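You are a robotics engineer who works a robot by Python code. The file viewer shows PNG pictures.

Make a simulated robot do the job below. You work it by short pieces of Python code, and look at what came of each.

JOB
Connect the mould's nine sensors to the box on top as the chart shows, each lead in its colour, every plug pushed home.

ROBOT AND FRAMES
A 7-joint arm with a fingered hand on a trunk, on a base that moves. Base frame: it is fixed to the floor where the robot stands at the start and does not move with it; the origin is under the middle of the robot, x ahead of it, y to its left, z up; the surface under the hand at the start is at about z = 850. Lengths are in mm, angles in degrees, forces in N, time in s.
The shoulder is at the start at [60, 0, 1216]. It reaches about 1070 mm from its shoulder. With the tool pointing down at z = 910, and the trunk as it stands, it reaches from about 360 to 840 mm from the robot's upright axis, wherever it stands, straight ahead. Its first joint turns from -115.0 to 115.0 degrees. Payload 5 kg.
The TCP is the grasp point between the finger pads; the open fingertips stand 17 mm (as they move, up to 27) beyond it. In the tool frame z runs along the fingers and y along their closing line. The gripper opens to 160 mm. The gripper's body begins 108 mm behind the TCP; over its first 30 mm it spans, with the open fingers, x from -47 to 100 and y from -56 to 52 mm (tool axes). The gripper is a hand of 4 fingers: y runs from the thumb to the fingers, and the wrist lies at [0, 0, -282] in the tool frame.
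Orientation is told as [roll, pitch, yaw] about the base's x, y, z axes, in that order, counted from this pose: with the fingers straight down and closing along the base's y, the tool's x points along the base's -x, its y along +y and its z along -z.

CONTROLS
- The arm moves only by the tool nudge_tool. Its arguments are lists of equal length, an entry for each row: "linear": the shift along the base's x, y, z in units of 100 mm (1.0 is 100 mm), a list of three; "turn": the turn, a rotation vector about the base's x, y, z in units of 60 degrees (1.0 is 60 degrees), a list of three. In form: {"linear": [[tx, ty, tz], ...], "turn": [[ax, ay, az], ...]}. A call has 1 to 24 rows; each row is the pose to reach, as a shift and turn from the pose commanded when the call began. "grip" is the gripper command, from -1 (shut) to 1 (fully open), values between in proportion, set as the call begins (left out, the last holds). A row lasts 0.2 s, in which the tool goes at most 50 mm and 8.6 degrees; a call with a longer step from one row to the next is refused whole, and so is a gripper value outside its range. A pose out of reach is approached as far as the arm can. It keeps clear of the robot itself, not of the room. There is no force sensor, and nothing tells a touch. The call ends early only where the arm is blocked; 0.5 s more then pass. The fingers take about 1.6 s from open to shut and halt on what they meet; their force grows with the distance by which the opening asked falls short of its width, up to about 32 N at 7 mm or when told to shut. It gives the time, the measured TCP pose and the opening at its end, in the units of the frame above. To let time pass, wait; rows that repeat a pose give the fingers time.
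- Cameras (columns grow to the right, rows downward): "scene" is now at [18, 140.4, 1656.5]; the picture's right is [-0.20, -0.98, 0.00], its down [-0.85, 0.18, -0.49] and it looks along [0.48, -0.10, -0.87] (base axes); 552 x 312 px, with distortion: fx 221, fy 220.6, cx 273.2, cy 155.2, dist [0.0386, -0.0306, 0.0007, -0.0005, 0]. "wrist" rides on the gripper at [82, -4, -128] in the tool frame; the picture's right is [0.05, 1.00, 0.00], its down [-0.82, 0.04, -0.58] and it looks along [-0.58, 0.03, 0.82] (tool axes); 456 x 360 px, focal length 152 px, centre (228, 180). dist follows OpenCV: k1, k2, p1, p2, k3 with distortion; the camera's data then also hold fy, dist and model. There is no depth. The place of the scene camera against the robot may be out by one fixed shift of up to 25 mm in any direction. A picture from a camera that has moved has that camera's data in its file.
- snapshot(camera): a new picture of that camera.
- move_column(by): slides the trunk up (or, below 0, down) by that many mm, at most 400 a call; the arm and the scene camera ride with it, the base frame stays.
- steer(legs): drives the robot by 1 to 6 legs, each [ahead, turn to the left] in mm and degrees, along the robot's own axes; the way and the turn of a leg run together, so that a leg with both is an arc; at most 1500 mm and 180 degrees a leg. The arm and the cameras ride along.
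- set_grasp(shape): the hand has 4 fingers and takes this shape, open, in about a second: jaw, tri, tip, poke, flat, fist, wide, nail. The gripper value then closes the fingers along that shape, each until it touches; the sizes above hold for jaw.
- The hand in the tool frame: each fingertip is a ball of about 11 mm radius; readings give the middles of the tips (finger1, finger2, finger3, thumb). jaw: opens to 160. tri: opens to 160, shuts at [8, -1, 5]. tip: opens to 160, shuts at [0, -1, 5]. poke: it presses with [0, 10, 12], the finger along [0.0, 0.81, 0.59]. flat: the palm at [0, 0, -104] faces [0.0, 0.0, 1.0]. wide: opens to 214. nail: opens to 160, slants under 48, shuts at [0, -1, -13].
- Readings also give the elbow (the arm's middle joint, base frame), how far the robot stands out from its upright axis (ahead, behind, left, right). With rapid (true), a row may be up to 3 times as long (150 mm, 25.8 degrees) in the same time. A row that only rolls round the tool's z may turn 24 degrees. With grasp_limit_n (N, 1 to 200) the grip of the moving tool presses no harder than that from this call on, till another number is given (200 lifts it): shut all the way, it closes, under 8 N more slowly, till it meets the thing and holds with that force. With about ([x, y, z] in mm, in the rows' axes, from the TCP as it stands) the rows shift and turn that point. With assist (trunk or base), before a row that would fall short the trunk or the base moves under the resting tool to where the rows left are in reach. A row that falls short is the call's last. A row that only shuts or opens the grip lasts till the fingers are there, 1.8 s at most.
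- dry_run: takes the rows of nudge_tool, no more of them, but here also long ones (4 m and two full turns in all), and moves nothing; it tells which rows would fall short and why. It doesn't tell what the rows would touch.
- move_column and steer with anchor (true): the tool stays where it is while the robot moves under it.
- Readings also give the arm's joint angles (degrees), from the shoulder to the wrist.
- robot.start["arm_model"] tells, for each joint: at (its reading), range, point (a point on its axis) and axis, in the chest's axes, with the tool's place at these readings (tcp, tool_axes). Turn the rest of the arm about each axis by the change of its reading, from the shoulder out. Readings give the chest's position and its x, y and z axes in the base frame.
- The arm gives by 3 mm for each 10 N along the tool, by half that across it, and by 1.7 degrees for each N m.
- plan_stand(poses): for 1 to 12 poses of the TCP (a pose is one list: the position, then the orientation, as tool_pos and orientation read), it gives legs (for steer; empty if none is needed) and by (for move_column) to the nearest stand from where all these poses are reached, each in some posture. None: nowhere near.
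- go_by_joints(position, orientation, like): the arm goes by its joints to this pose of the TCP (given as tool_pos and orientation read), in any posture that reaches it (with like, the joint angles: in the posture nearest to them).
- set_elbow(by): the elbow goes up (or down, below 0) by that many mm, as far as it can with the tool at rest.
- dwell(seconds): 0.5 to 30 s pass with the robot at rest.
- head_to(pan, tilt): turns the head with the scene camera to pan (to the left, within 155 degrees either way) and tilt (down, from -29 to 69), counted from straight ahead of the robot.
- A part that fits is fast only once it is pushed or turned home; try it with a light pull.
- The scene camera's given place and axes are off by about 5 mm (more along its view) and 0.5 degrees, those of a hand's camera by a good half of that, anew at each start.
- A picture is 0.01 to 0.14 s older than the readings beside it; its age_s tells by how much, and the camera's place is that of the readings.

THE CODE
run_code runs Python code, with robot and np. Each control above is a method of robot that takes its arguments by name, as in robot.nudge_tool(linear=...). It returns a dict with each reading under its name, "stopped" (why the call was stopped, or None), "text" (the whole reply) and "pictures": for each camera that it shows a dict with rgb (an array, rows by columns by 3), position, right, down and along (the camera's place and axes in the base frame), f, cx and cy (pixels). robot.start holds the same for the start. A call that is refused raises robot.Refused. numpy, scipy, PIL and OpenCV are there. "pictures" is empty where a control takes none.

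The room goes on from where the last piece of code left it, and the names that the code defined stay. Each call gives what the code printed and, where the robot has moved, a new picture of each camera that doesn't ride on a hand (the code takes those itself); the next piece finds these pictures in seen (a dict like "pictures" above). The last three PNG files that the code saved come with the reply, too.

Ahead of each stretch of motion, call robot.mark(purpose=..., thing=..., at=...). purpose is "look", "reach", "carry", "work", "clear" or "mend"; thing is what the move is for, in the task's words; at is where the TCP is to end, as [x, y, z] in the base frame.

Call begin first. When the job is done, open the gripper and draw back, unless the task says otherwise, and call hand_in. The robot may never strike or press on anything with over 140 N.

Request:
begin()

```text
The code runs in /workdir/runs/start0.
t: 0.0
tool_pos: [477.2, -24.8, 1231.6]
orientation: [0.1, 0.1, 0.0]
width: 160.0
shape: jaw
fingertips: [[29.8, 89.0, 7.5], [-0.5, 90.1, 6.8], [-29.8, 89.8, 6.8], [0.2, -92.5, 4.5]]
joint angles: [15.7, -1.1, 12.2, 110.0, -24.1, 84.3, -118.0]
elbow: [90.7, 2.6, 1604.4]
trunk travel left (down, up): [-825.0, 165.0]
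robot x, y, heading: [1.7, 5.5, -0.1]
stands out: [539.0, 302.0, 345.0, 345.0]
chest position: [0.7, -0.9, 1216.3]
chest axes: [[1.0, 0.0, 0.0], [0.0, 1.0, -0.0001], [0.0, 0.0001, 1.0]]
head pan, tilt: [-11.8, 60.8]
at 0 s; pictures: scene
```

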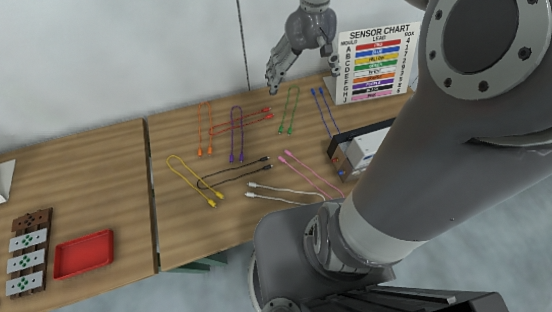

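```python
from PIL import Image
import cv2, json
print({k:(v if k not in('pictures','text') else None) for k,v in robot.start.items()})
s=robot.snapshot(camera='scene'); w=robot.snapshot(camera='wrist')
print(s.keys())
for k,v in s['pictures']['scene'].items():
    if k!='rgb': print(k,v)
for k,v in w['pictures']['wrist'].items():
    if k!='rgb': print(k,v)
def sv(p,name,scale=3,box=None):
    im=Image.fromarray(p['rgb'] if isinstance(p,dict) else p)
    if box: im=im.crop(box)
    im=im.resize((int(im.width*scale),int(im.height*scale)),Image.BICUBIC); im.save(name)
S0=s['pictures']['scene'];W0=w['pictures']['wrist']
sv(S0,'s.png',3); sv(W0,'w.png',3)
```

```text
{'stopped': None, 'text': None, 't': 0.0, 'tool_pos': [477.2, -24.8, 1231.6], 'orientation': [0.1, 0.1, 0.0], 'width': 160.0, 'shape': 'jaw', 'fingertips': [[29.8, 89.0, 7.5], [-0.5, 90.1, 6.8], [-29.8, 89.8, 6.8], [0.2, -92.5, 4.5]], 'joint angles': [15.7, -1.1, 12.2, 110.0, -24.1, 84.3, -118.0], 'elbow': [90.7, 2.6, 1604.4], 'trunk travel left (down, up)': [-825.0, 165.0], 'robot x, y, heading': [1.7, 5.5, -0.1], 'stands out': [539.0, 302.0, 345.0, 345.0], 'chest position': [0.7, -0.9, 1216.3], 'chest axes': [[1.0, 0.0, 0.0], [0.0, 1.0, -0.0001], [0.0, 0.0001, 1.0]], 'head pan, tilt': [-11.8, 60.8], 'pictures': None, 'arm_model': {'at': [15.74, -1.08, 12.18, 109.96, -24.14, 84.35, -118.02], 'range': [[-112.0, 112.0], [-18.0, 155.0], [-147.0, 147.0], [2.0, 147.0], [-164.0, 164.0], [-164.0, 164.0], [-172.0, 172.0]], 'point': [[60.0, -0.1, -99.9], [60.0, -0.1, 0.1], [57.9, 0.5, 116.1], [92.4, -0.6, 387.6], [224.0, -8.8, 384.3], [476.4, -24.9, 297.7], [476.4, -24.8, 227.7]], 'axis': [[0.0, 0.0001, -1.0], [0.2713, 0.9625, 0.0001], [-0.0182, 0.0051, 0.9998], [0.0622, 0.9981, -0.0039], [0.9442, -0.0601, -0.324], [0.4068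, 0.7644, -0.5001], [0.0001, 0.0, -1.0]], 'slides': [False, False, False, False, False, False, False], 'tcp': [476.4, -24.8, 15.9], 'tool_axes': [[-1.0, 0.0, -0.0001], [0.0, 1.0, 0.0], [0.0001, 0.0, -1.0]]}}
dict_keys(['stopped', 'text', 'taken', 'pictures'])
position [  18.   140.4 1656.5]
right [-2.037e-01 -9.790e-01  1.000e-04]
down [-0.8547  0.1778 -0.4878]
along [ 0.4775 -0.0994 -0.873 ]
f 221.0
cx 273.2
cy 155.2
fy 220.6
dist [ 0.0386 -0.0306  0.0007 -0.0005  0.    ]
model radial
age_s 0.044
position [ 394.7  -27.6 1359.7]
right [-0.0508  0.9987 -0.001 ]
down [0.815  0.0421 0.578 ]
along [ 0.5773  0.0286 -0.8161]
f 152.3
cx 228.0
cy 180.0
age_s 0.033
at 0 s; pictures: s.png, w.png
```

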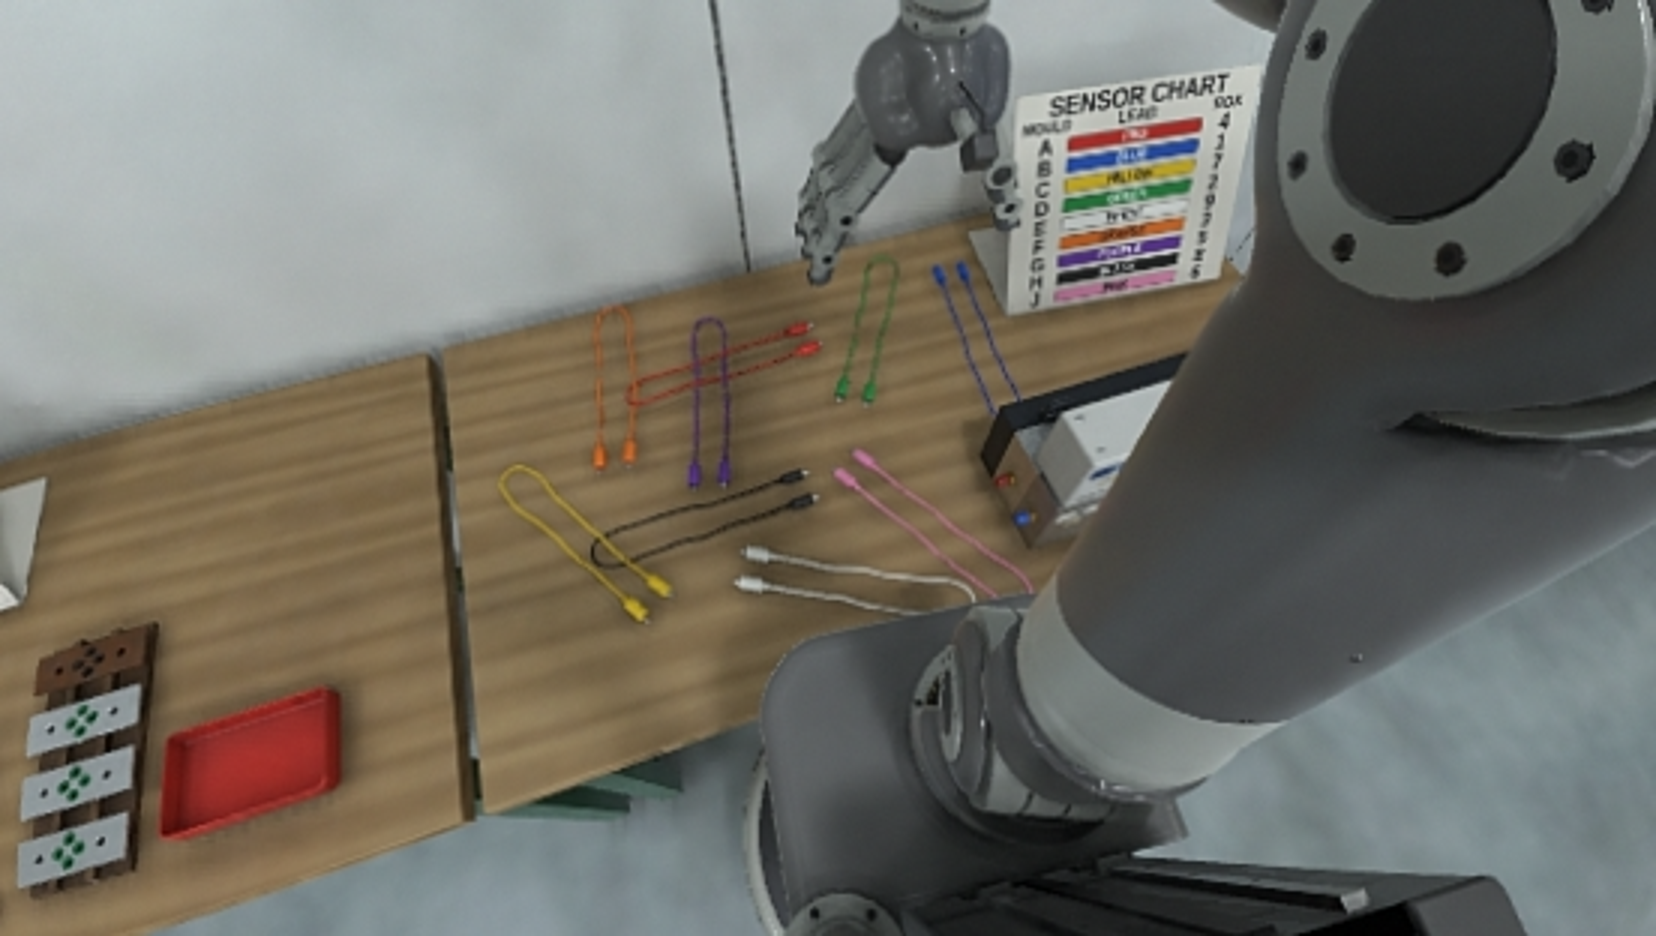

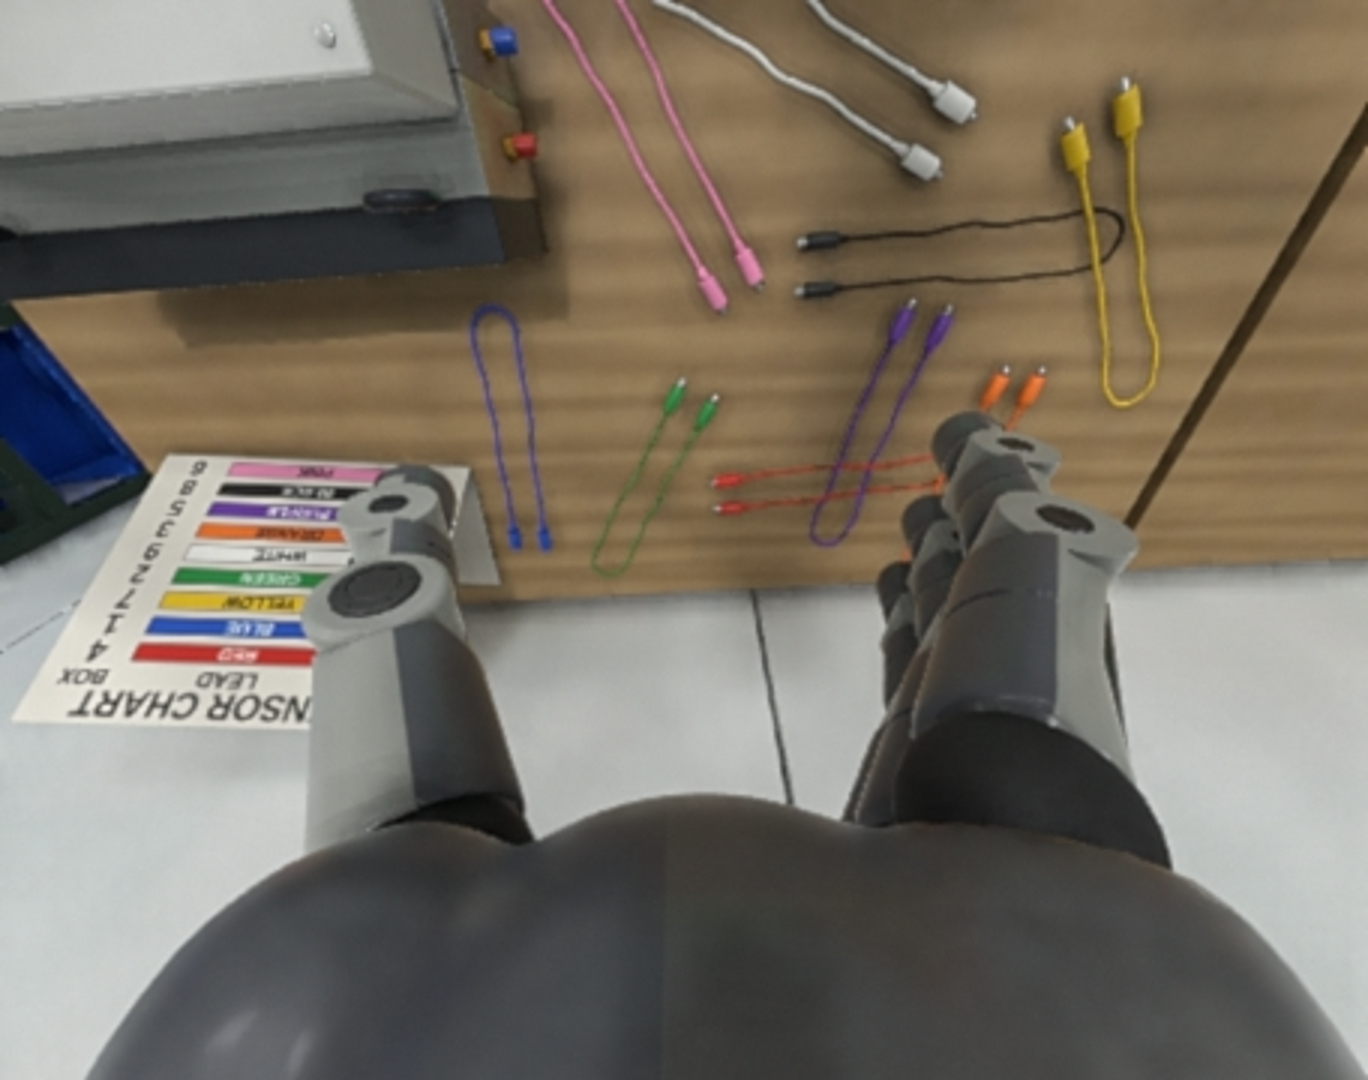

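```python
def ray(p,u,v):
    f=p['f']; fy=p.get('fy',f)
    if 'dist' in p:
        K=np.array([[f,0,p['cx']],[0,fy,p['cy']],[0,0,1.]])
        xy=cv2.undistortPoints(np.array([[[u,v]]],float),K,np.array(p['dist'],float))[0,0]
    else: xy=np.array([(u-p['cx'])/f,(v-p['cy'])/f])
    d=np.array(p['along'])+xy[0]*np.array(p['right'])+xy[1]*np.array(p['down'])
    return np.array(p['position'],float),d/np.linalg.norm(d)
def bp(p,u,v,z=850):
    o,d=ray(p,u,v); return o+d*(z-o[2])/d[2]
def proj(p,X):
    X=np.atleast_2d(np.array(X,float))-np.array(p['position'])
    c=np.stack([X@np.array(p['right']),X@np.array(p['down']),X@np.array(p['along'])],1)
    f=p['f']; fy=p.get('fy',f)
    x=c[:,0]/c[:,2]; y=c[:,1]/c[:,2]
    if 'dist' in p:
        k1,k2,p1,p2,k3=p['dist']; r2=x*x+y*y; g=1+k1*r2+k2*r2**2+k3*r2**3
        x,y=x*g+2*p1*x*y+p2*(r2+2*x*x), y*g+p1*(r2+2*y*y)+2*p2*x*y
    return np.stack([f*x+p['cx'],fy*y+p['cy']],1)
def tri(obs):
    A=np.zeros((3,3));b=np.zeros(3)
    for p,u,v in obs:
        o,d=ray(p,u,v);M=np.eye(3)-np.outer(d,d);A+=M;b+=M@o
    X=np.linalg.solve(A,b)
    return X,[np.round(proj(p,X)[0]-[u,v],1) for p,u,v in obs]
np.set_printoptions(precision=1,suppress=True,linewidth=150)
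pairs={'green1':((842,388),(675,397)),'green2':((869,392),(707,413)),'yellow':((657,585),(1075,147)),'yellow2':((635,609),(1127,110)),'red1':((797,329),(727,509)),'white':((757,553),(920,162)),'pink':((863,459),(712,292)),'blue':((963,270),(515,538)),'redvalve':((1003,481),(524,146)),'bluevalve':((1022,518),(503,40))}
for k,(a,b) in pairs.items():
    a=(np.array(a)+.5)/3-.5;b=(np.array(b)+.5)/3-.5
    print(k,tri([(S0,*a),(W0,*b)]),bp(S0,*a,857),bp(W0,*b,857))
for a in [(480,812),(760,718),(445,350),(1000,215),(1030,545)]:
    print(a,bp(S0,a[0]/3,a[1]/3))
for a in [(543,252),(150,475),(10,300),(460,603)]:
    print(a,bp(W0,a[0]/3,a[1]/3))
sv(S0,'a.png',8,(310,100,420,200)); sv(S0,'b.png',8,(325,15,430,110))
```

```text
green1 (array([556.4, -17.5, 879. ]), [array([3.3, 0.9]), array([4.1, 2.4])]) [579.5  -8.8 857. ] [556.6 -30.9 857. ]
green2 (array([530.1, -14.7, 933. ]), [array([-4.4, -2.9]), array([-5.1, -5.8])]) [564.3 -46.2 857. ] [572.8   5.8 857. ]
yellow (array([329.4, 285.3, 867.1]), [array([-0.8, -0.5]), array([-0.9, -1.2])]) [330.6 284.4 857. ] [330.2 295.2 857. ]
yellow2 (array([305.2, 314.5, 866.1]), [array([-0.9, -0.6]), array([-1. , -1.4])]) [305.3 313.3 857. ] [305.9 324.8 857. ]
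red1 (array([682.9,  38.2, 881.3]), [array([0. , 0.1]), array([0.1, 0.1])]) [704.1  35.2 857. ] [697.2  41.3 857. ]
white (array([344.8, 159.2, 871.1]), [array([-1.2, -0.6]), array([-1.4, -1.6])]) [347.1 155.4 857. ] [346.3 169.2 857. ]
pink (array([448.3,  -3.8, 874.1]), [array([-1.1, -0.3]), array([-1.3, -1. ])]) [455.2 -10.8 857. ] [452.5   1.1 857. ]
blue (array([ 700.6, -212.2,  933.6]), [array([-1.4,  0. ]), array([-1.8, -0.4])]) [ 771.7 -256.3  857. ] [ 757.1 -238.2  857. ]
redvalve (array([ 355.9, -156.2,  917.7]), [array([-2.1,  0.2]), array([-3.7, -1.4])]) [ 382.7 -189.2  857. ] [ 352.9 -165.1  857. ]
bluevalve (array([ 302.4, -161.8,  917.7]), [array([-2.1,  0.2]), array([-4. , -1.7])]) [ 325.  -195.1  857. ] [ 292.  -171.7  857. ]
(480, 812) [117.8 489.7 850. ]
(760, 718) [148.9 182.7 850. ]
(445, 350) [774.3 567.2 850. ]
(1000, 215) [ 888.7 -364.1  850. ]
(1030, 545) [ 287.4 -195.4  850. ]
(543, 252) [ 428.9 -159.8  850. ]
(150, 475) [ 690.5 -677.9  850. ]
(10, 300) [ 496.9 -696.2  850. ]
(460, 603) [ 889.6 -342.9  850. ]
at 0 s; pictures: a.png, b.png
```

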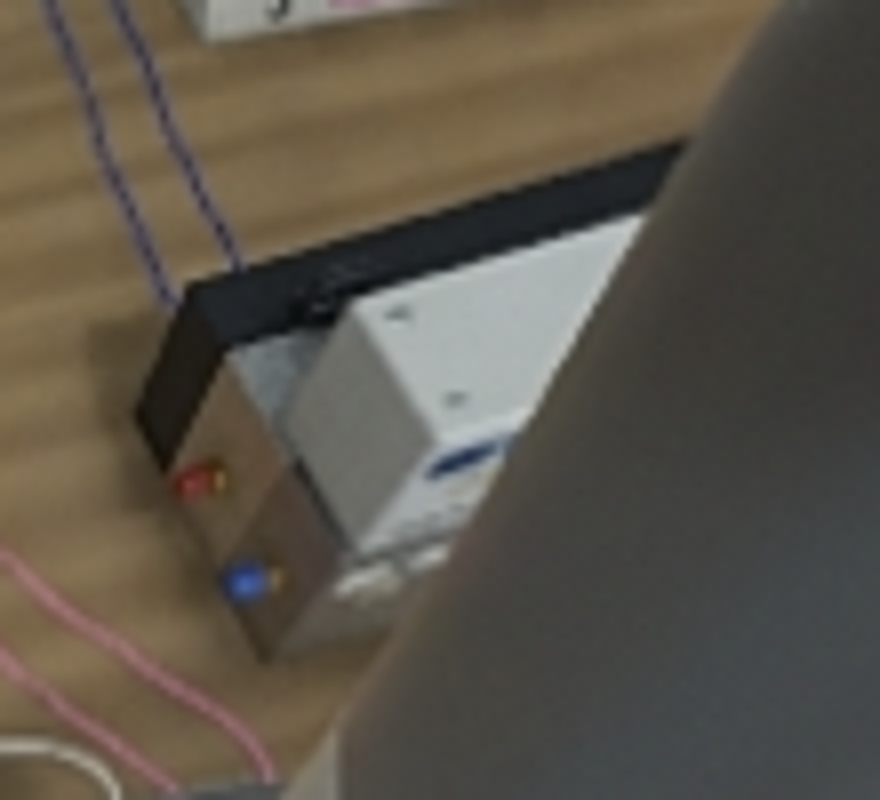

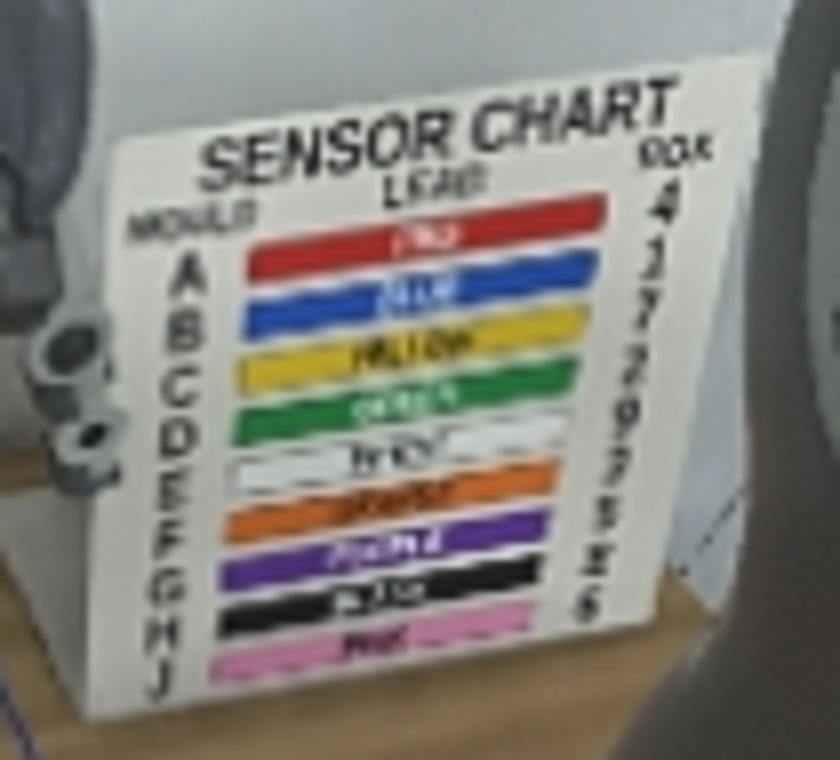

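```python
robot.mark(purpose='look',thing='floor behind the robot',at=[477,-25,1232])
r=robot.head_to(pan=150,tilt=55)
print(r['text'])
```

```text
t: 2.9
tool_pos: [477.3, -24.8, 1231.6]
orientation: [0.1, 0.1, 0.0]
width: 160.0
shape: jaw
fingertips: [[29.8, 89.0, 7.5], [-0.5, 90.1, 6.8], [-29.8, 89.8, 6.8], [0.2, -92.5, 4.5]]
joint angles: [15.7, -1.1, 12.2, 110.0, -24.1, 84.3, -118.0]
elbow: [90.7, 2.6, 1604.4]
trunk travel left (down, up): [-825.0, 165.0]
robot x, y, heading: [1.7, 5.5, -0.1]
stands out: [539.0, 302.0, 345.0, 345.0]
chest position: [0.7, -0.9, 1216.3]
chest axes: [[1.0, 0.0, 0.0], [0.0, 1.0, -0.0001], [0.0, 0.0001, 1.0]]
head pan, tilt: [150.1, 55.1]
at 3 s; pictures: scene
```

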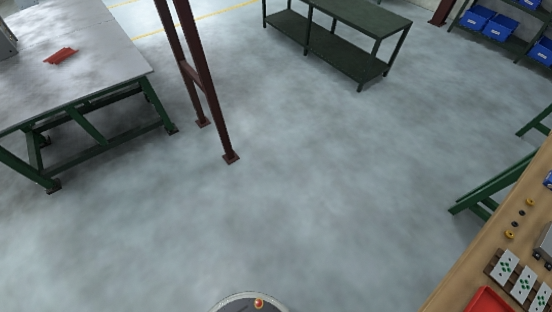

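```python
SB=seen['scene']
for a in [(231,160),(172,131),(53,189),(203,123),(452,211)]:
    print(a,bp(SB,*a,0))
for a in [(250,292),(212,310),(288,310)]:
    print(a,bp(SB,*a,250))
print(bp(SB,153,72,850),bp(SB,0,133,850))
from scipy.spatial.transform import Rotation as Rot
AM=robot.start['arm_model']
def fk(q):
    # chest frame; returns tcp, R, joint points
    T=np.eye(4);pts=[]
    for i in range(7):
        p=np.array(AM['point'][i]);a=np.array(AM['axis'][i]);a=a/np.linalg.norm(a)
        pts.append(T[:3,:3]@p+T[:3,3])
        R=Rot.from_rotvec(a*np.radians(q[i]-AM['at'][i])).as_matrix()
        M=np.eye(4);M[:3,:3]=R;M[:3,3]=p-R@p
        T=T@M
    return T[:3,:3]@np.array(AM['tcp'])+T[:3,3],T[:3,:3]@np.array(AM['tool_axes']).T,np.array(pts)
print(fk([0,0,0,0,0,0,0]))
print(fk(AM['at']))
print(robot.plan_stand(poses=[[270,-200,900,0,-40,6],[290,-480,900,0,-40,6],[300,-480,1050,0,-40,6],[770,-250,860,0,-40,6],[340,160,860,0,-40,80]]))
```

```text
(231, 160) [-1289.1   423.8     0. ]
(172, 131) [-1896.8    60.6     0. ]
(53, 189) [-1755.6  -959.3     0. ]
(203, 123) [-1849.    361.2     0. ]
(452, 211) [   1.8 1717.4    0. ]
(250, 292) [-272.7  134.4  250. ]
(212, 310) [-300.4  -71.6  250. ]
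(288, 310) [-102.9  270.3  250. ]
[-1521.9   163.3   850. ] [-1417.1  -612.2   850. ]
(array([  59.9,   -0.1, 1061.9]), array([[ 0., -1., -0.],
       [ 1.,  0., -0.],
       [ 0., -0.,  1.]]), array([[ 60. ,  -0.1, -99.9],
       [ 60. ,  -0.1,   0.1],
       [ 60. ,  -0.1, 116.1],
       [ 99.5,  -0.1, 386.9],
       [ 59.9,  -0.1, 512.8],
       [ 59.9,  -0.2, 780.1],
       [ 59.9,  -0.1, 850.1]]))
(array([476.4, -24.8,  15.9]), array([[-1.,  0.,  0.],
       [ 0.,  1.,  0.],
       [-0.,  0., -1.]]), array([[ 60. ,  -0.1, -99.9],
       [ 60. ,  -0.1,   0.1],
       [ 57.9,   0.5, 116.1],
       [ 92.4,  -0.6, 387.6],
       [224. ,  -8.8, 384.3],
       [476.4, -24.9, 297.7],
       [476.4, -24.8, 227.7]]))
{'stopped': None, 'text': 'legs: []\nby: 100.0', 'legs': [], 'by': 100.0, 'pictures': {}}
at 3 s; pictures: scene
```

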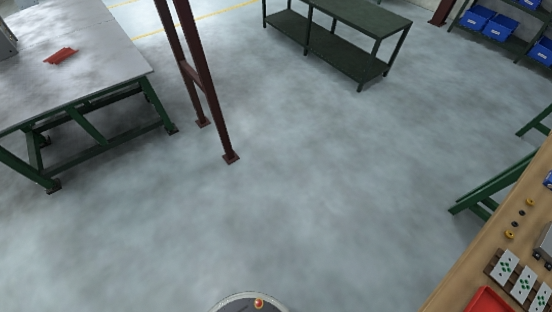

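```python
robot.mark(purpose='look',thing='mould and box sockets',at=[145,-190,1232])
r=robot.steer(legs=[[-170,35],[-170,-47]])
print(r['text'])
r=robot.head_to(pan=-8,tilt=48)
print(r['text'])
def snap(c='wrist'):
    return robot.snapshot(camera=c)['pictures'][c]
S1=snap('scene');W1=snap()
sv(S1,'s.png',3); sv(W1,'w.png',3)
```

```text
t: 7.2
tool_pos: [128.3, -211.8, 1231.4]
orientation: [0.0, 0.0, -12.5]
width: 160.0
shape: jaw
fingertips: [[29.7, 90.7, 5.5], [-0.9, 89.9, 6.2], [-29.5, 90.0, 5.6], [0.2, -92.5, 4.5]]
joint angles: [15.7, -1.1, 12.1, 110.0, -24.1, 84.3, -118.0]
elbow: [-240.9, -105.2, 1605.4]
trunk travel left (down, up): [-825.0, 165.0]
robot x, y, heading: [-333.1, -84.0, -12.5]
stands out: [539.0, 302.0, 345.0, 345.0]
chest position: [-330.4, -85.3, 1217.1]
chest axes: [[0.9763, -0.2164, -0.0003], [0.2164, 0.9763, -0.0002], [0.0004, 0.0001, 1.0]]
head pan, tilt: [150.1, 55.1]
t: 10.0
tool_pos: [127.9, -212.0, 1231.5]
orientation: [0.0, 0.0, -12.5]
width: 160.0
shape: jaw
fingertips: [[29.7, 90.7, 5.5], [-0.9, 89.9, 6.2], [-29.5, 90.0, 5.6], [0.2, -92.5, 4.5]]
joint angles: [15.7, -1.1, 12.1, 110.0, -24.1, 84.3, -118.0]
elbow: [-240.9, -105.2, 1605.4]
trunk travel left (down, up): [-825.0, 165.0]
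robot x, y, heading: [-333.1, -84.0, -12.5]
stands out: [539.0, 302.0, 345.0, 345.0]
chest position: [-330.7, -85.4, 1217.1]
chest axes: [[0.9763, -0.2163, 0.0], [0.2163, 0.9763, -0.0001], [0.0001, 0.0, 1.0]]
head pan, tilt: [-7.9, 48.0]
at 10 s; pictures: scene, s.png, w.png
```

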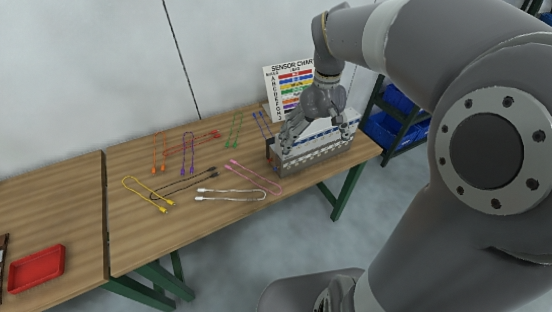

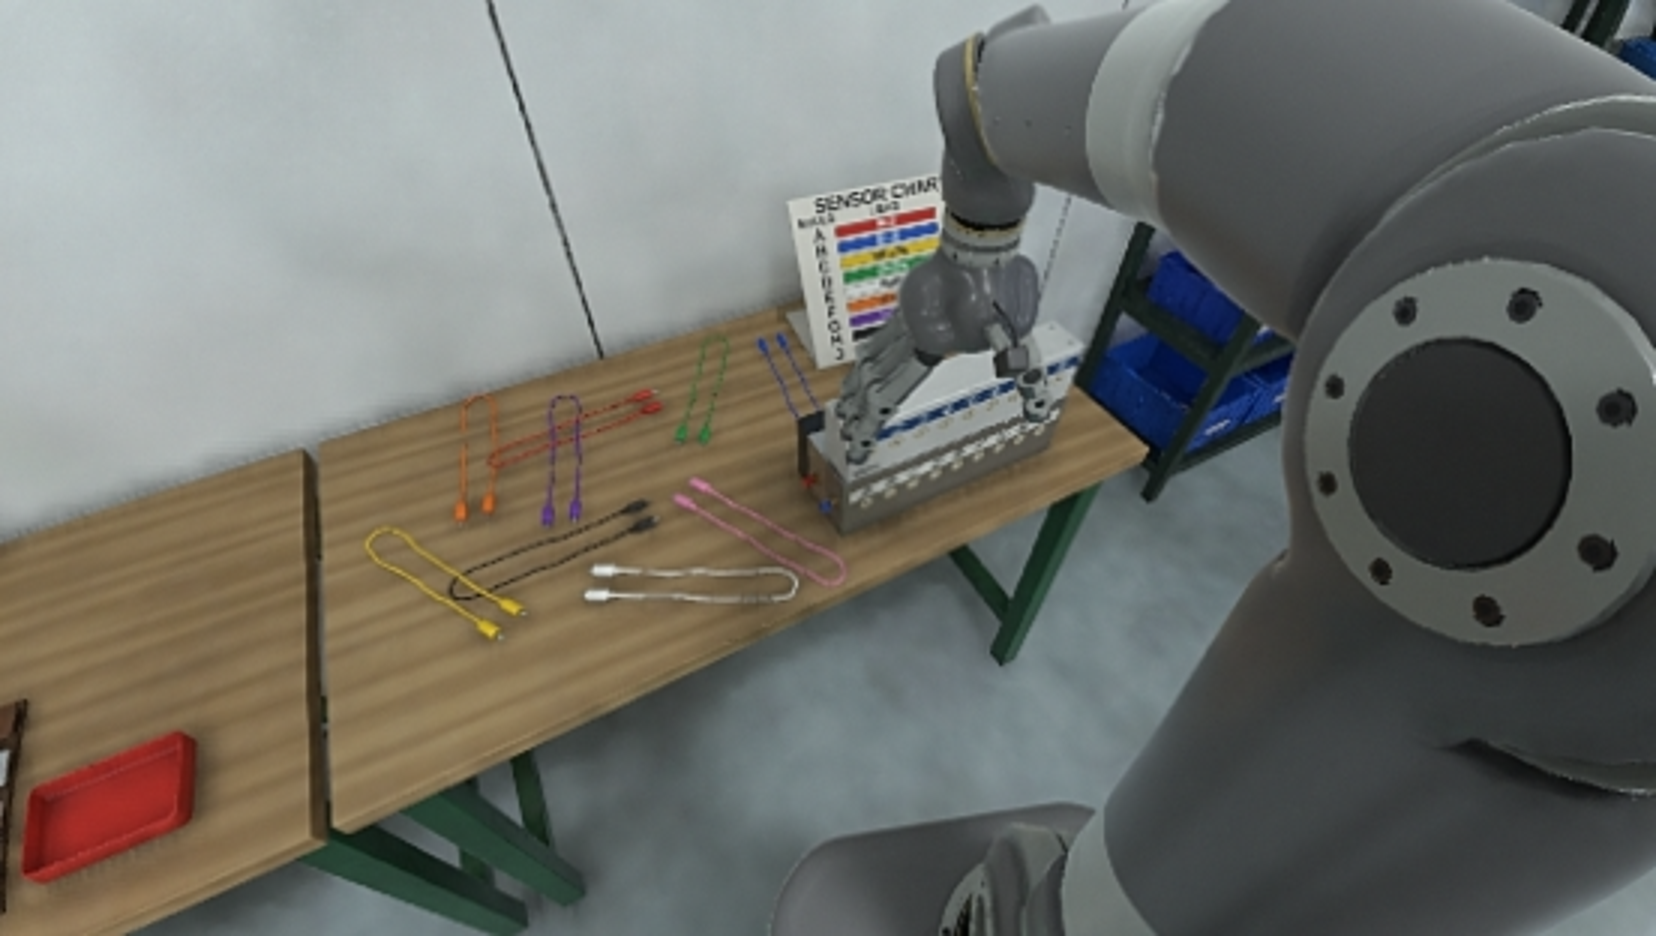

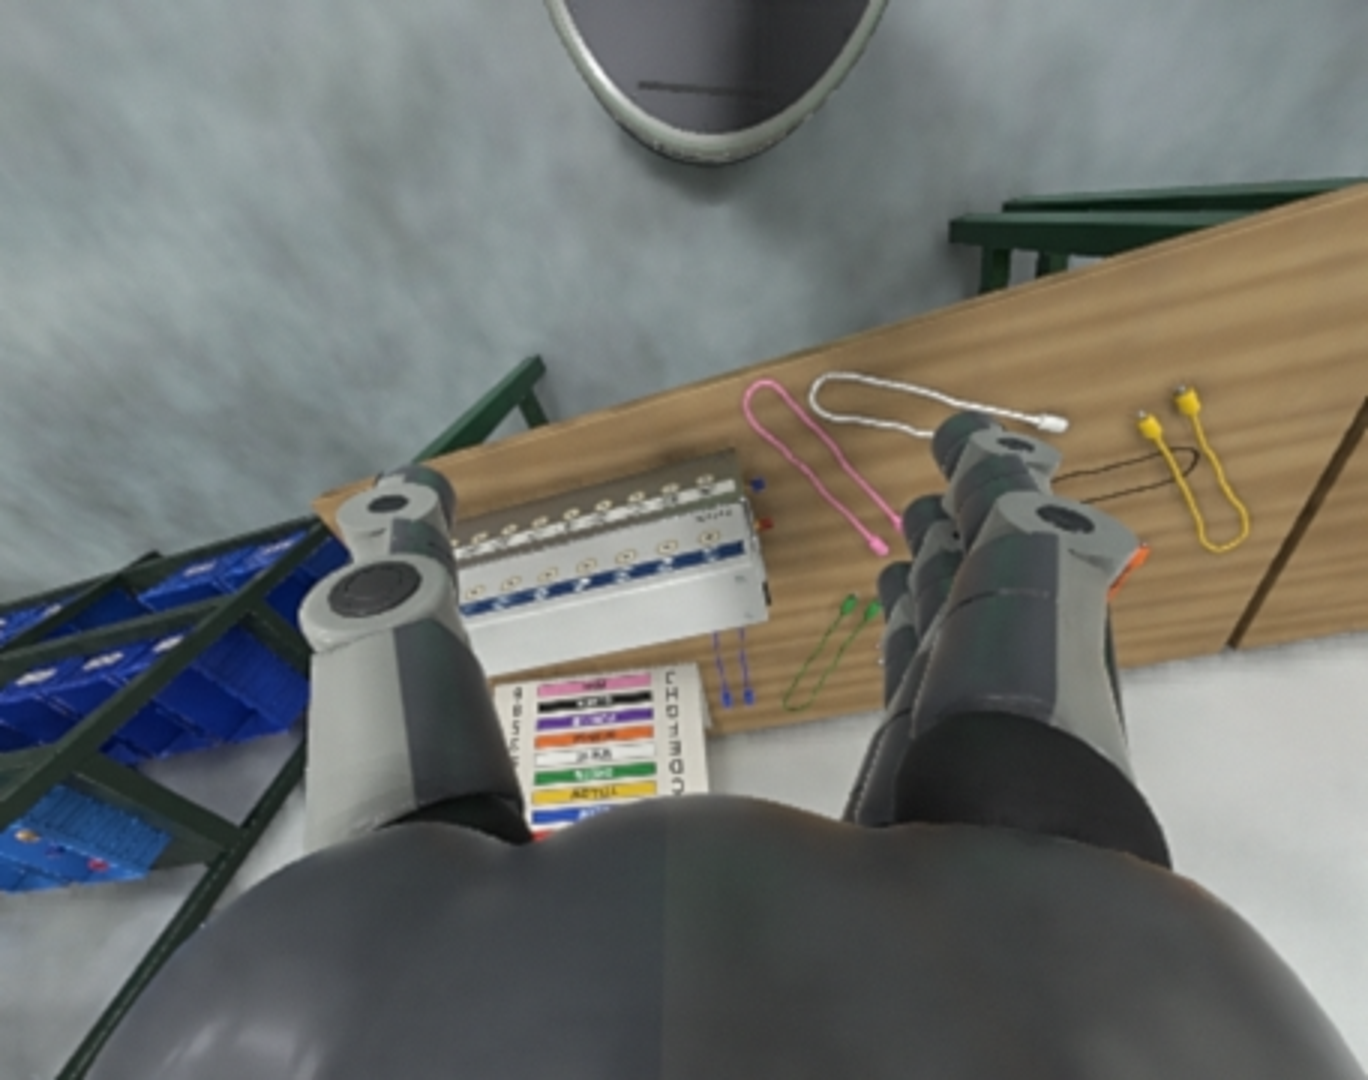

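```python
sv(W1,'a.png',12,(145,140,265,230)); sv(S1,'b.png',12,(258,100,368,185))
```

```text
at 10 s; pictures: a.png, b.png
```

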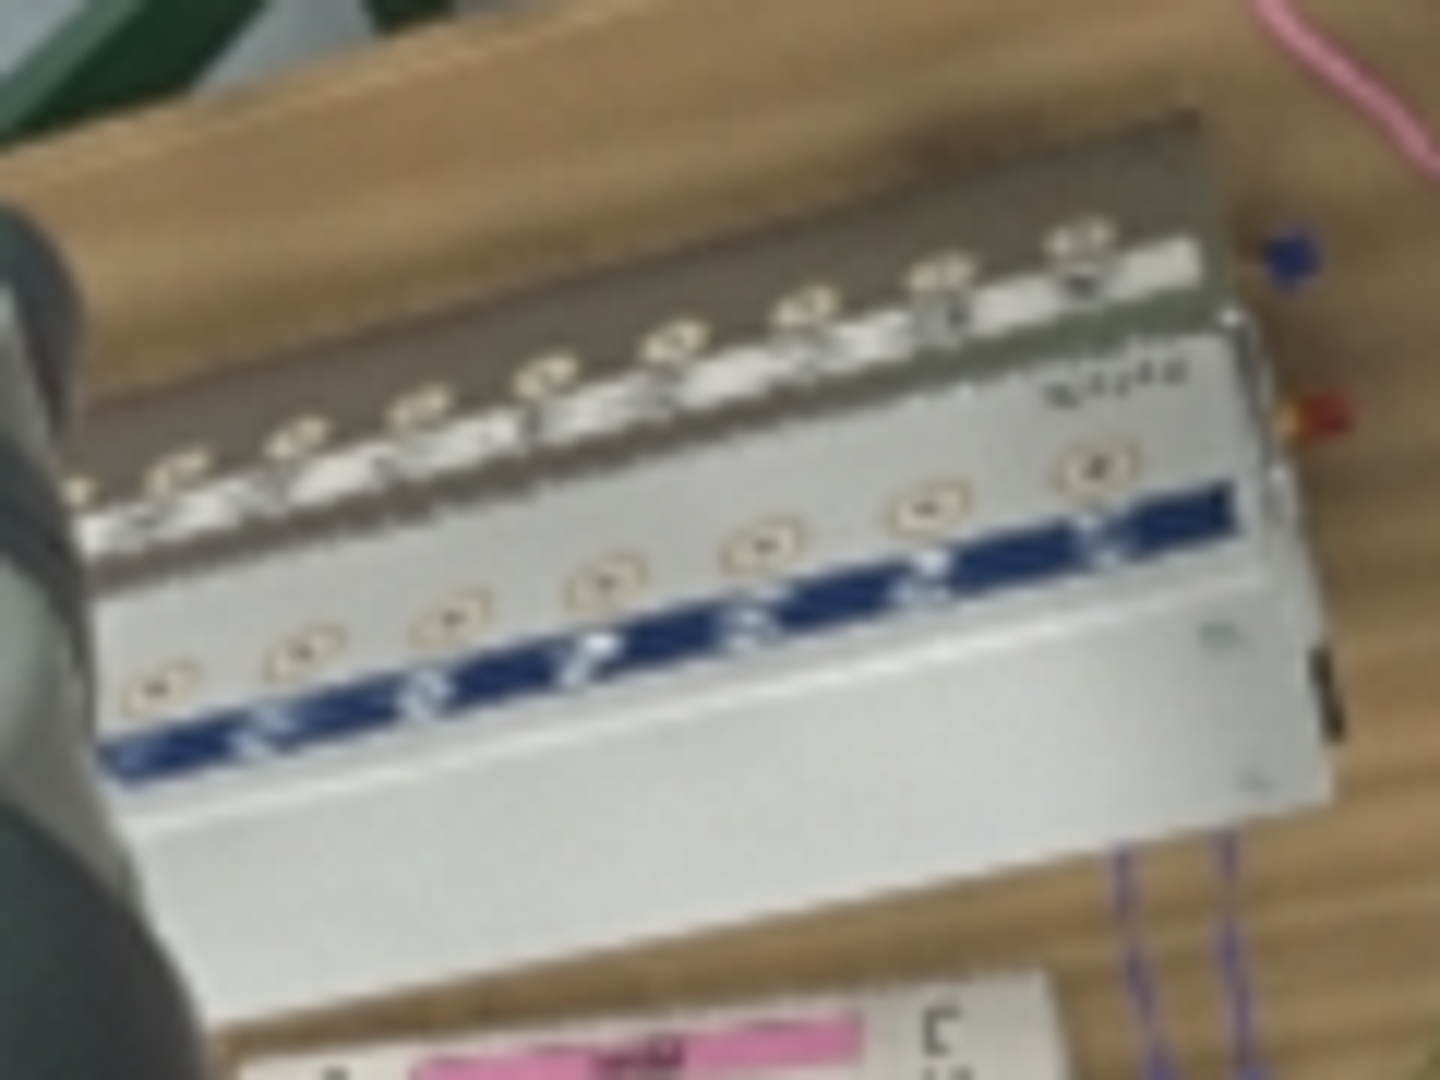

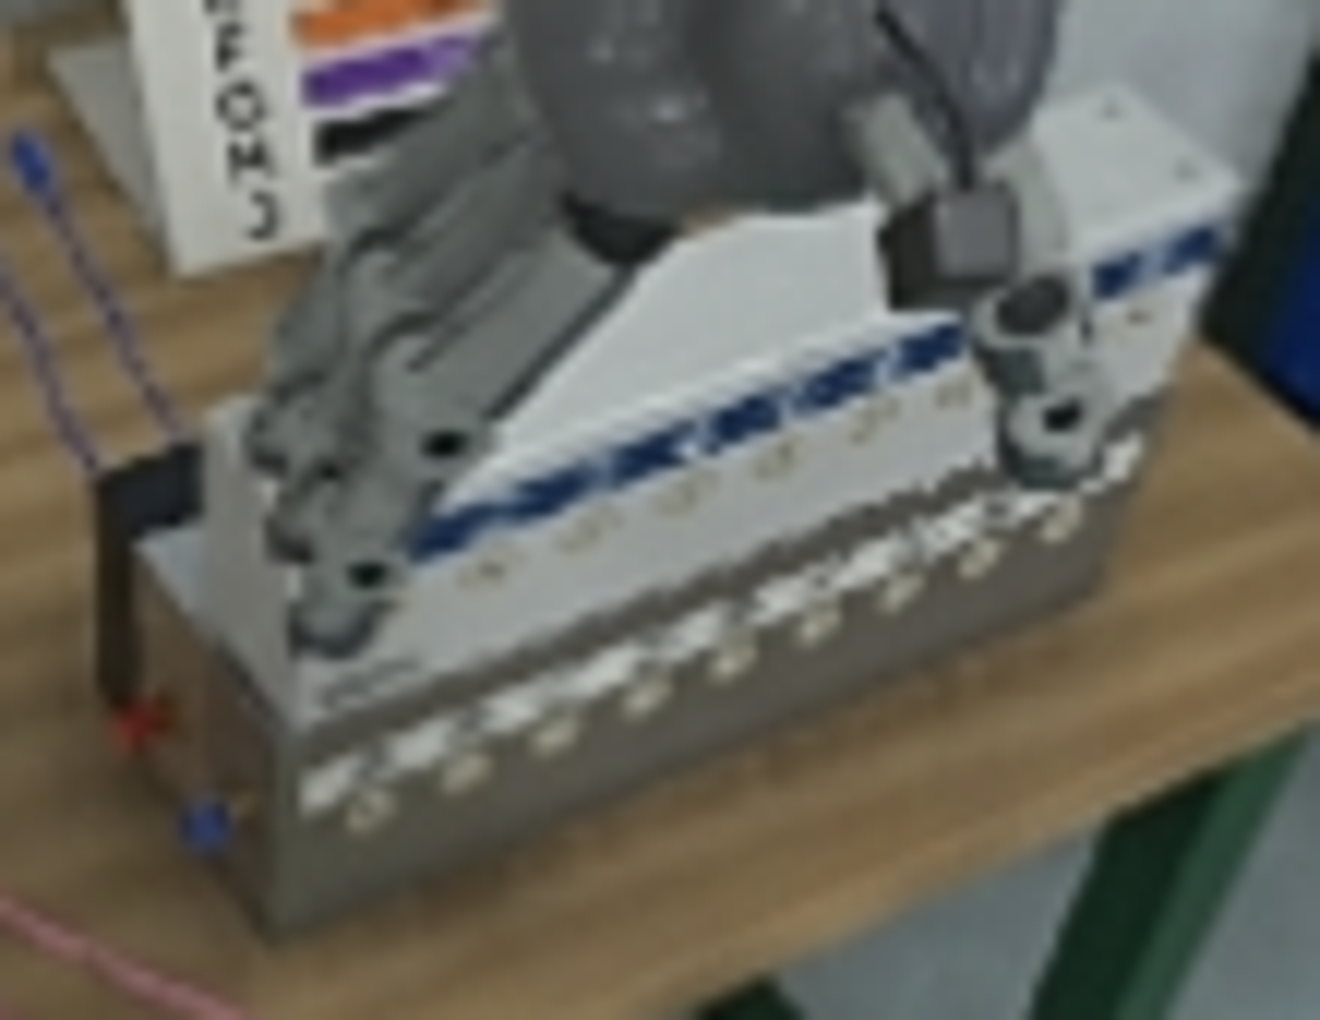

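```python
def cp(x,y,sc,box): return (box[0]+(x+.5)/sc-.5, box[1]+(y+.5)/sc-.5)
ba=(145,140);bb=(258,100)
print('corner',bp(W1,*cp(1200,110,12,ba),850),bp(S1,*cp(272,945,12,bb),850),bp(S1,*cp(1100,585,12,bb),850))
print('bluevalve',tri([(W1,*cp(1293,255,12,ba)),(W0,*cp(503,40,3,(0,0)))]))
print('box back left',tri([(W1,*cp(1332,800,12,ba)),(W0,*cp(371,72,3,(0,0)))]))
print('screw',tri([(W1,*cp(1255,778,12,ba)),(W0,*cp(325,35,3,(0,0)))]))
print('green',tri([(W1,*cp(849,604,3,(0,0))),(W0,*cp(675,397,3,(0,0)))]))
print('pink',tri([(W1,*cp(877,545,3,(0,0))),(W0,*cp(712,292,3,(0,0)))]))
print('white',tri([(W1,*cp(1051,424,3,(0,0))),(W0,*cp(955,102,3,(0,0)))]))
print('yellow',tri([(W1,*cp(1187,402,3,(0,0))),(W0,*cp(1127,110,3,(0,0)))]))
print('yellow',tri([(W1,*cp(1150,428,3,(0,0))),(W0,*cp(1075,147,3,(0,0)))]))
print('blue',tri([(W1,*cp(727,697,3,(0,0))),(W0,*cp(515,538,3,(0,0)))]))
c0=bp(W1,*cp(1200,110,12,ba),850);c1=bp(W1,*cp(90,405,12,ba),850);print(c0,c1,np.degrees(np.arctan2(*(c1-c0)[[0,1]]*[1,-1])))
t=(c1-c0)/np.linalg.norm(c1-c0);n=np.array([-t[1],t[0],0])
def onplane(p,u,v,c,n):
    o,d=ray(p,u,v);return o+d*((c-o)@n)/(d@n)
for a in [(1080,237),(941,273),(806,305),(675,341),(547,374),(418,408),(298,440),(178,470),(1096,467),(928,510),(764,545),(605,580),(450,617),(303,653),(160,688),(1265,580),(1240,335)]:
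    print(a,onplane(W1,*cp(*a,12,ba),c0,n))
for a in [(315,497),(440,455),(700,385),(1000,290),(1368,180)]:
    print(bp(W1,a[0]/3,a[1]/3))
```

```text
corner [ 279.3 -176.9  850. ] [ 287.4 -193.   850. ] [ 341.2 -596.7  850. ]
bluevalve (array([ 301.9, -158. ,  905.1]), [array([ 0., -0.]), array([-0.1,  0. ])])
box back left (array([ 348.6, -173.6, 1068.2]), [array([ 0.3, -0.2]), array([-0.6,  0.3])])
screw (array([ 338.1, -189.8, 1068.8]), [array([ 0.4, -0.3]), array([-0.9,  0.4])])
green (array([558.8, -31.9, 852. ]), [array([ 0.2, -0.1]), array([-0.3,  0.1])])
pink (array([453.3,   1. , 852.4]), [array([ 0.1, -0.1]), array([-0.1,  0.1])])
white (array([308.5, 184.1, 855.8]), [array([ 0.2, -0.1]), array([-0.4,  0.2])])
yellow (array([306.1, 324.4, 857.1]), [array([ 0.1, -0. ]), array([-0.2,  0.1])])
yellow (array([330.5, 293.6, 859.6]), [array([-0.,  0.]), array([-0.,  0.])])
blue (array([ 764.1, -241.5,  846. ]), [array([-0.1,  0.2]), array([ 0.3, -0.2])])
[ 279.3 -176.9  850. ] [ 322.4 -550.1  850. ] 6.583800593868361
(1080, 237) [ 283.8 -215.9  910.3]
(941, 273) [ 288.4 -255.6  910.4]
(806, 305) [ 293.  -295.3  908.8]
(675, 341) [ 297.5 -334.5  910.2]
(547, 374) [ 302.  -373.9  910.2]
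(418, 408) [ 306.7 -414.4  910.7]
(298, 440) [ 311.1 -452.9  911.4]
(178, 470) [ 315.7 -492.7  910.9]
(1096, 467) [ 283.8 -216.4 1021.2]
(928, 510) [ 288.4 -255.8 1022.5]
(764, 545) [ 293.  -295.5 1021. ]
(605, 580) [ 297.6 -335.3 1020. ]
(450, 617) [ 302.2 -375.1 1020.1]
(303, 653) [ 306.6 -413.8 1020.6]
(160, 688) [ 311.1 -452.5 1021.1]
(1265, 580) [ 280.1 -184.3 1073.7]
(1240, 335) [ 279.5 -179.1  980.6]
[ 259.7 -712.4  850. ]
[ 231.9 -527.5  850. ]
[ 201.3 -206.   850. ]
[158.8  99.3 850. ]
[122.5 399.2 850. ]
at 10 s; pictures: none, as the robot has not moved
```

```python
R0=np.diag([-1.,1,-1])
def o2R(o): return Rot.from_euler('xyz',o,degrees=True).as_matrix()@R0
def R2o(R): return Rot.from_matrix(R@R0).as_euler('xyz',degrees=True)
class St: pass
st=St(); LOG=[]
def upd(r,reset=False):
    st.r=r; st.p=np.array(r['tool_pos']); st.R=o2R(r['orientation'])
    if reset: st.cp=st.p.copy(); st.cR=st.R.copy()
    return r
upd(r,True)
def brief():
    r=st.r
    print('t',r['t'],'pos',r['tool_pos'],'ori',r['orientation'],'w',r['width'],'cmd-meas',st.cp-st.p,'q',r['joint angles'],'stop',r['stopped'])
def rows_for(wps,step=42,astep=7.5,ease=True):
    # wps: list of (p,R); smooth path from commanded pose
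    P=[st.cp]+[np.array(w[0],float) for w in wps]; Rs=[st.cR]+[w[1] for w in wps]
    cost=[]
    for i in range(len(wps)):
        a=np.degrees(Rot.from_matrix(Rs[i+1]@Rs[i].T).magnitude())
        stp=wps[i][2] if len(wps[i])>2 else step
        cost.append(max(np.linalg.norm(P[i+1]-P[i])/stp,a/astep,1e-6))
    out=[]
    for i,c in enumerate(cost):
        n=max(1,int(np.ceil(c-1e-6)))
        rv=Rot.from_matrix(Rs[i+1]@Rs[i].T).as_rotvec()
        for k in range(1,n+1):
            s=k/n; out.append((P[i]+(P[i+1]-P[i])*s,Rot.from_rotvec(rv*s).as_matrix()@Rs[i]))
    return out
def rel(rows):
    lin=[list((p-st.cp)/100) for p,R in rows]
    tr=[list(np.degrees(Rot.from_matrix(R@st.cR.T).as_rotvec())/60) for p,R in rows]
    return lin,tr
def run_rows(rows,grip=None,**kw):
    while rows:
        # chunk: <=24 rows, < 170 deg from the start
        n=0
        while n<min(24,len(rows)) and np.degrees(Rot.from_matrix(rows[n][1]@st.cR.T).magnitude())<172: n+=1
        ch,rows=rows[:n],rows[n:]
        lin,tr=rel(ch)
        a=dict(linear=lin,turn=tr,**kw)
        if grip is not None: a['grip']=grip
        r=robot.nudge_tool(**a); upd(r)
        st.cp,st.cR=ch[-1][0].copy(),ch[-1][1].copy()
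        grip=None
        if r['stopped']:
            print('STOPPED',r['stopped']); print(r['text']); upd(r,True); return r
    return r
def move(wps,grip=None,step=42,astep=7.5,**kw):
    return run_rows(rows_for(wps,step,astep),grip,**kw)
def dry(wps):
    rows=rows_for(wps,step=120,astep=20)[:24]; lin,tr=rel(rows)
    return robot.dry_run(linear=lin,turn=tr)['text']
def g_of(w): return float(np.clip(w/80-1,-1,1))
PICS=[]
def wsnap(tag=''):
    p=snap(); p['tp']=st.p.copy(); p['tR']=st.R.copy(); p['tag']=tag; p['tips']=st.r['fingertips']; PICS.append(p); return p
tgt=([238,-365,1100],o2R([0,-45,6.6]))
print(dry([tgt]))
robot.mark(purpose='look',thing='socket labels on the box and the mould',at=tgt[0])
upd(robot.set_grasp(shape='tip')); print(st.r['text'])
move([tgt]); brief()
W2=wsnap('look'); sv(np.rot90(W2['rgb'],2),'w.png',3)
```

```text
every row is in reach
fingertips at the last pose, as now bent (base frame): [[212.0, -278.0, 1075.0], [233.0, -276.0, 1096.0], [254.0, -273.0, 1117.0], [252.0, -457.0, 1097.0]]
t: 10.9
tool_pos: [127.9, -211.9, 1231.5]
orientation: [0.0, 0.0, -12.5]
width: 160.0
shape: tip
fingertips: [[30.5, 122.9, -13.1], [-0.9, 89.9, 6.2], [-30.2, 121.5, -13.4], [0.1, -93.4, 3.3]]
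joint angles: [15.7, -1.1, 12.1, 109.9, -24.1, 84.3, -118.0]
elbow: [-240.9, -105.2, 1605.4]
trunk travel left (down, up): [-825.0, 165.0]
robot x, y, heading: [-333.1, -84.0, -12.5]
stands out: [539.0, 302.0, 345.0, 345.0]
chest position: [-330.7, -85.4, 1217.1]
chest axes: [[0.9763, -0.2163, 0.0], [0.2163, 0.9763, -0.0001], [0.0001, 0.0, 1.0]]
head pan, tilt: [-7.9, 48.0]
t 14.6 pos [238.4, -363.0, 1100.7] ori [0.0, -45.1, 6.6] w 160.0 cmd-meas [-0.4 -2.  -0.7] q [85.4, 30.7, 64.7, 124.6, 28.0, 13.3, -173.6] stop None
at 15 s; pictures: scene, w.png
```

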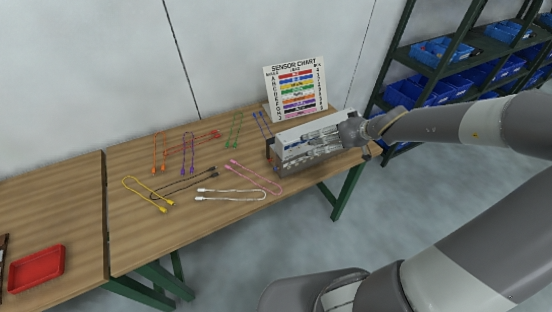

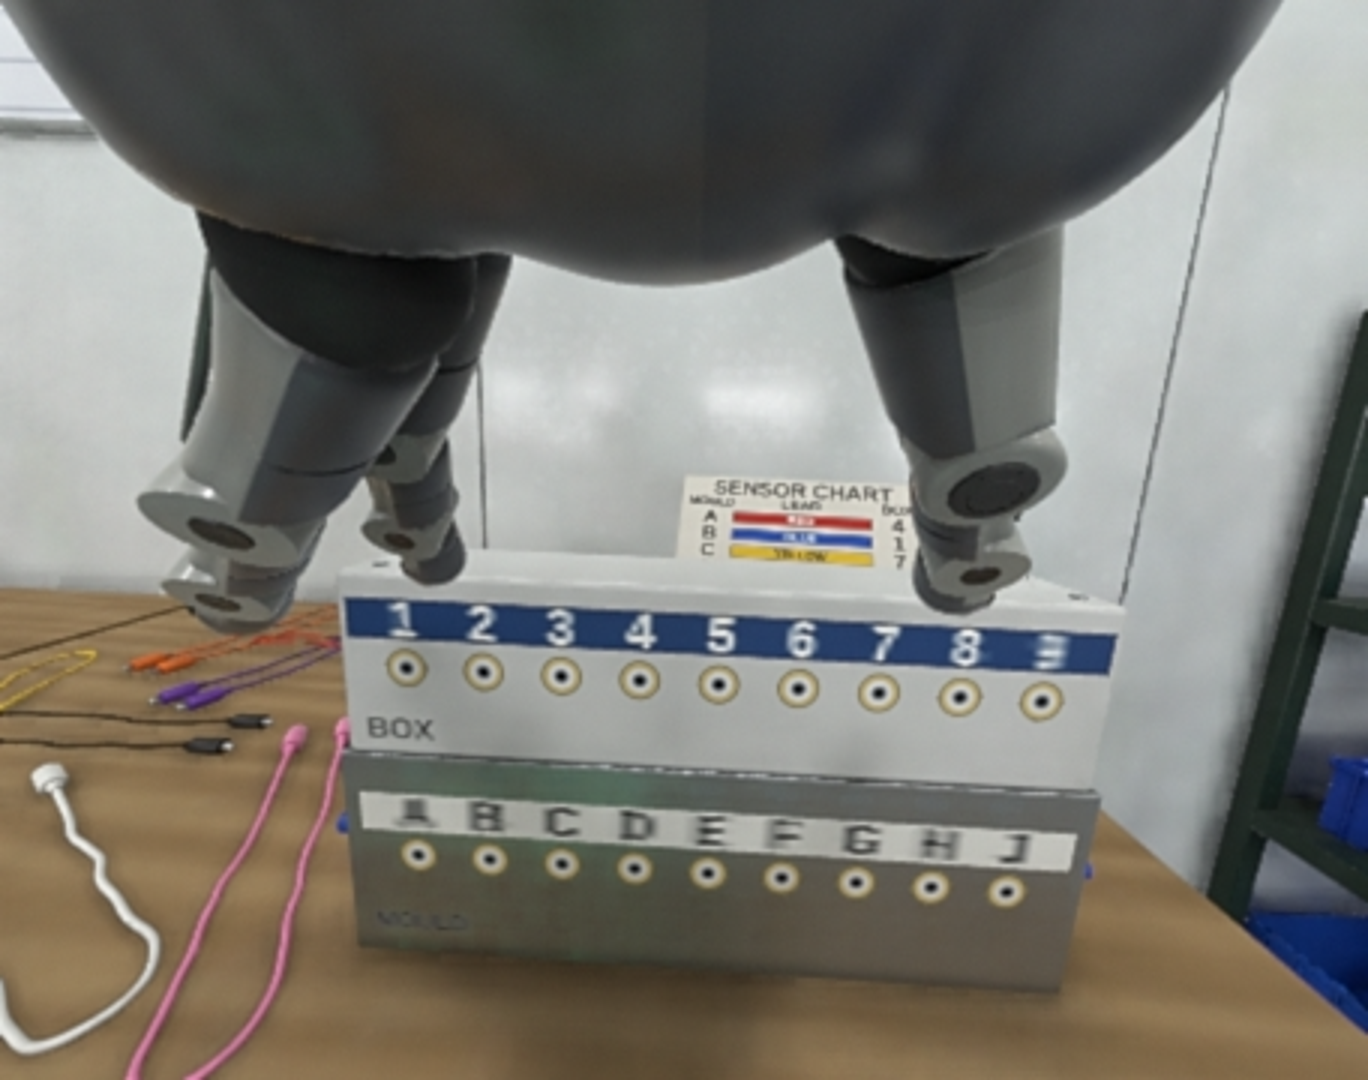

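```python
from scipy.optimize import least_squares
from scipy import ndimage as ndi
print(st.r['elbow'])
def samp(img,uv):
    uv=np.atleast_2d(uv)
    if img.ndim==2: return ndi.map_coordinates(img,[uv[:,1],uv[:,0]],order=1,mode='nearest')
    return np.stack([ndi.map_coordinates(img[...,c].astype(float),[uv[:,1],uv[:,0]],order=1,mode='nearest') for c in range(3)],1)
def dark_centre(p,u,v,rad=3.0):
    g=p['rgb'].astype(float).mean(2)
    for it in range(6):
        yy,xx=np.mgrid[-rad:rad:25j,-rad:rad:25j]; m=xx**2+yy**2<=rad**2
        val=samp(g,np.c_[u+xx[m],v+yy[m]]); w=np.clip(np.percentile(val,70)-val,0,None)**1.5
        u+=(w*xx[m]).sum()/w.sum(); v+=(w*yy[m]).sum()/w.sum()
    return u,v
def rp(x,y,sc=3,box=(0,0)):  # coords in a 180-rotated enlarged picture -> raw pixel
    u,v=cp(x,y,sc,box); return 455-u,359-v
top=[(407,667),(483,672),(561,676),(639,680),(719,684),(798,688),(878,693),(959,697),(1041,702)]
bot=[(418,855),(489,859),(562,864),(634,869),(708,873),(781,878),(856,882),(931,887),(1006,892)]
uv2=np.array([dark_centre(W2,*rp(*a)) for a in top+bot])
def grid(x):
    X0,Y0,zb,zm,th,sp=x
    t=np.array([np.sin(np.radians(th)),-np.cos(np.radians(th)),0])
    return np.array([[X0,Y0,z]+t*sp*(i-4) for z in (zb,zm) for i in range(9)])
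res=least_squares(lambda x:(proj(W2,grid([*x,40]))-uv2).ravel(),[302,-374,1021,910,6.6])
np.set_printoptions(precision=2)
print(res.x,np.std(res.fun)); print(res.fun.reshape(-1,2).T)
G=grid([*res.x,40])
print(bp(W2,*rp(358,946)),bp(W2,*rp(1058,992)))
sv(np.rot90(W2['rgb'],2),'a.png',16,(195,200,280,305))
sv(W0,'b.png',14,(225,65,300,145))
sv(W0,'c.png',14,(290,15,390,70))
```

```text
[-267.3, -314.5, 1538.6]
[ 306.18 -373.13 1023.06  912.77    6.48] 0.11836615349014926
[[ 0.04  0.07  0.16  0.23  0.22  0.17  0.12  0.02 -0.14 -0.33 -0.16 -0.11 -0.05 -0.01 -0.   -0.04 -0.09 -0.17]
 [-0.19 -0.14 -0.09 -0.02 -0.01  0.07  0.1   0.13  0.16 -0.01 -0.04 -0.    0.    0.01  0.01 -0.    0.01  0.01]]
[ 282.87 -175.4   850.  ] [ 328.87 -569.6   850.  ]
at 15 s; pictures: a.png, b.png, c.png
```

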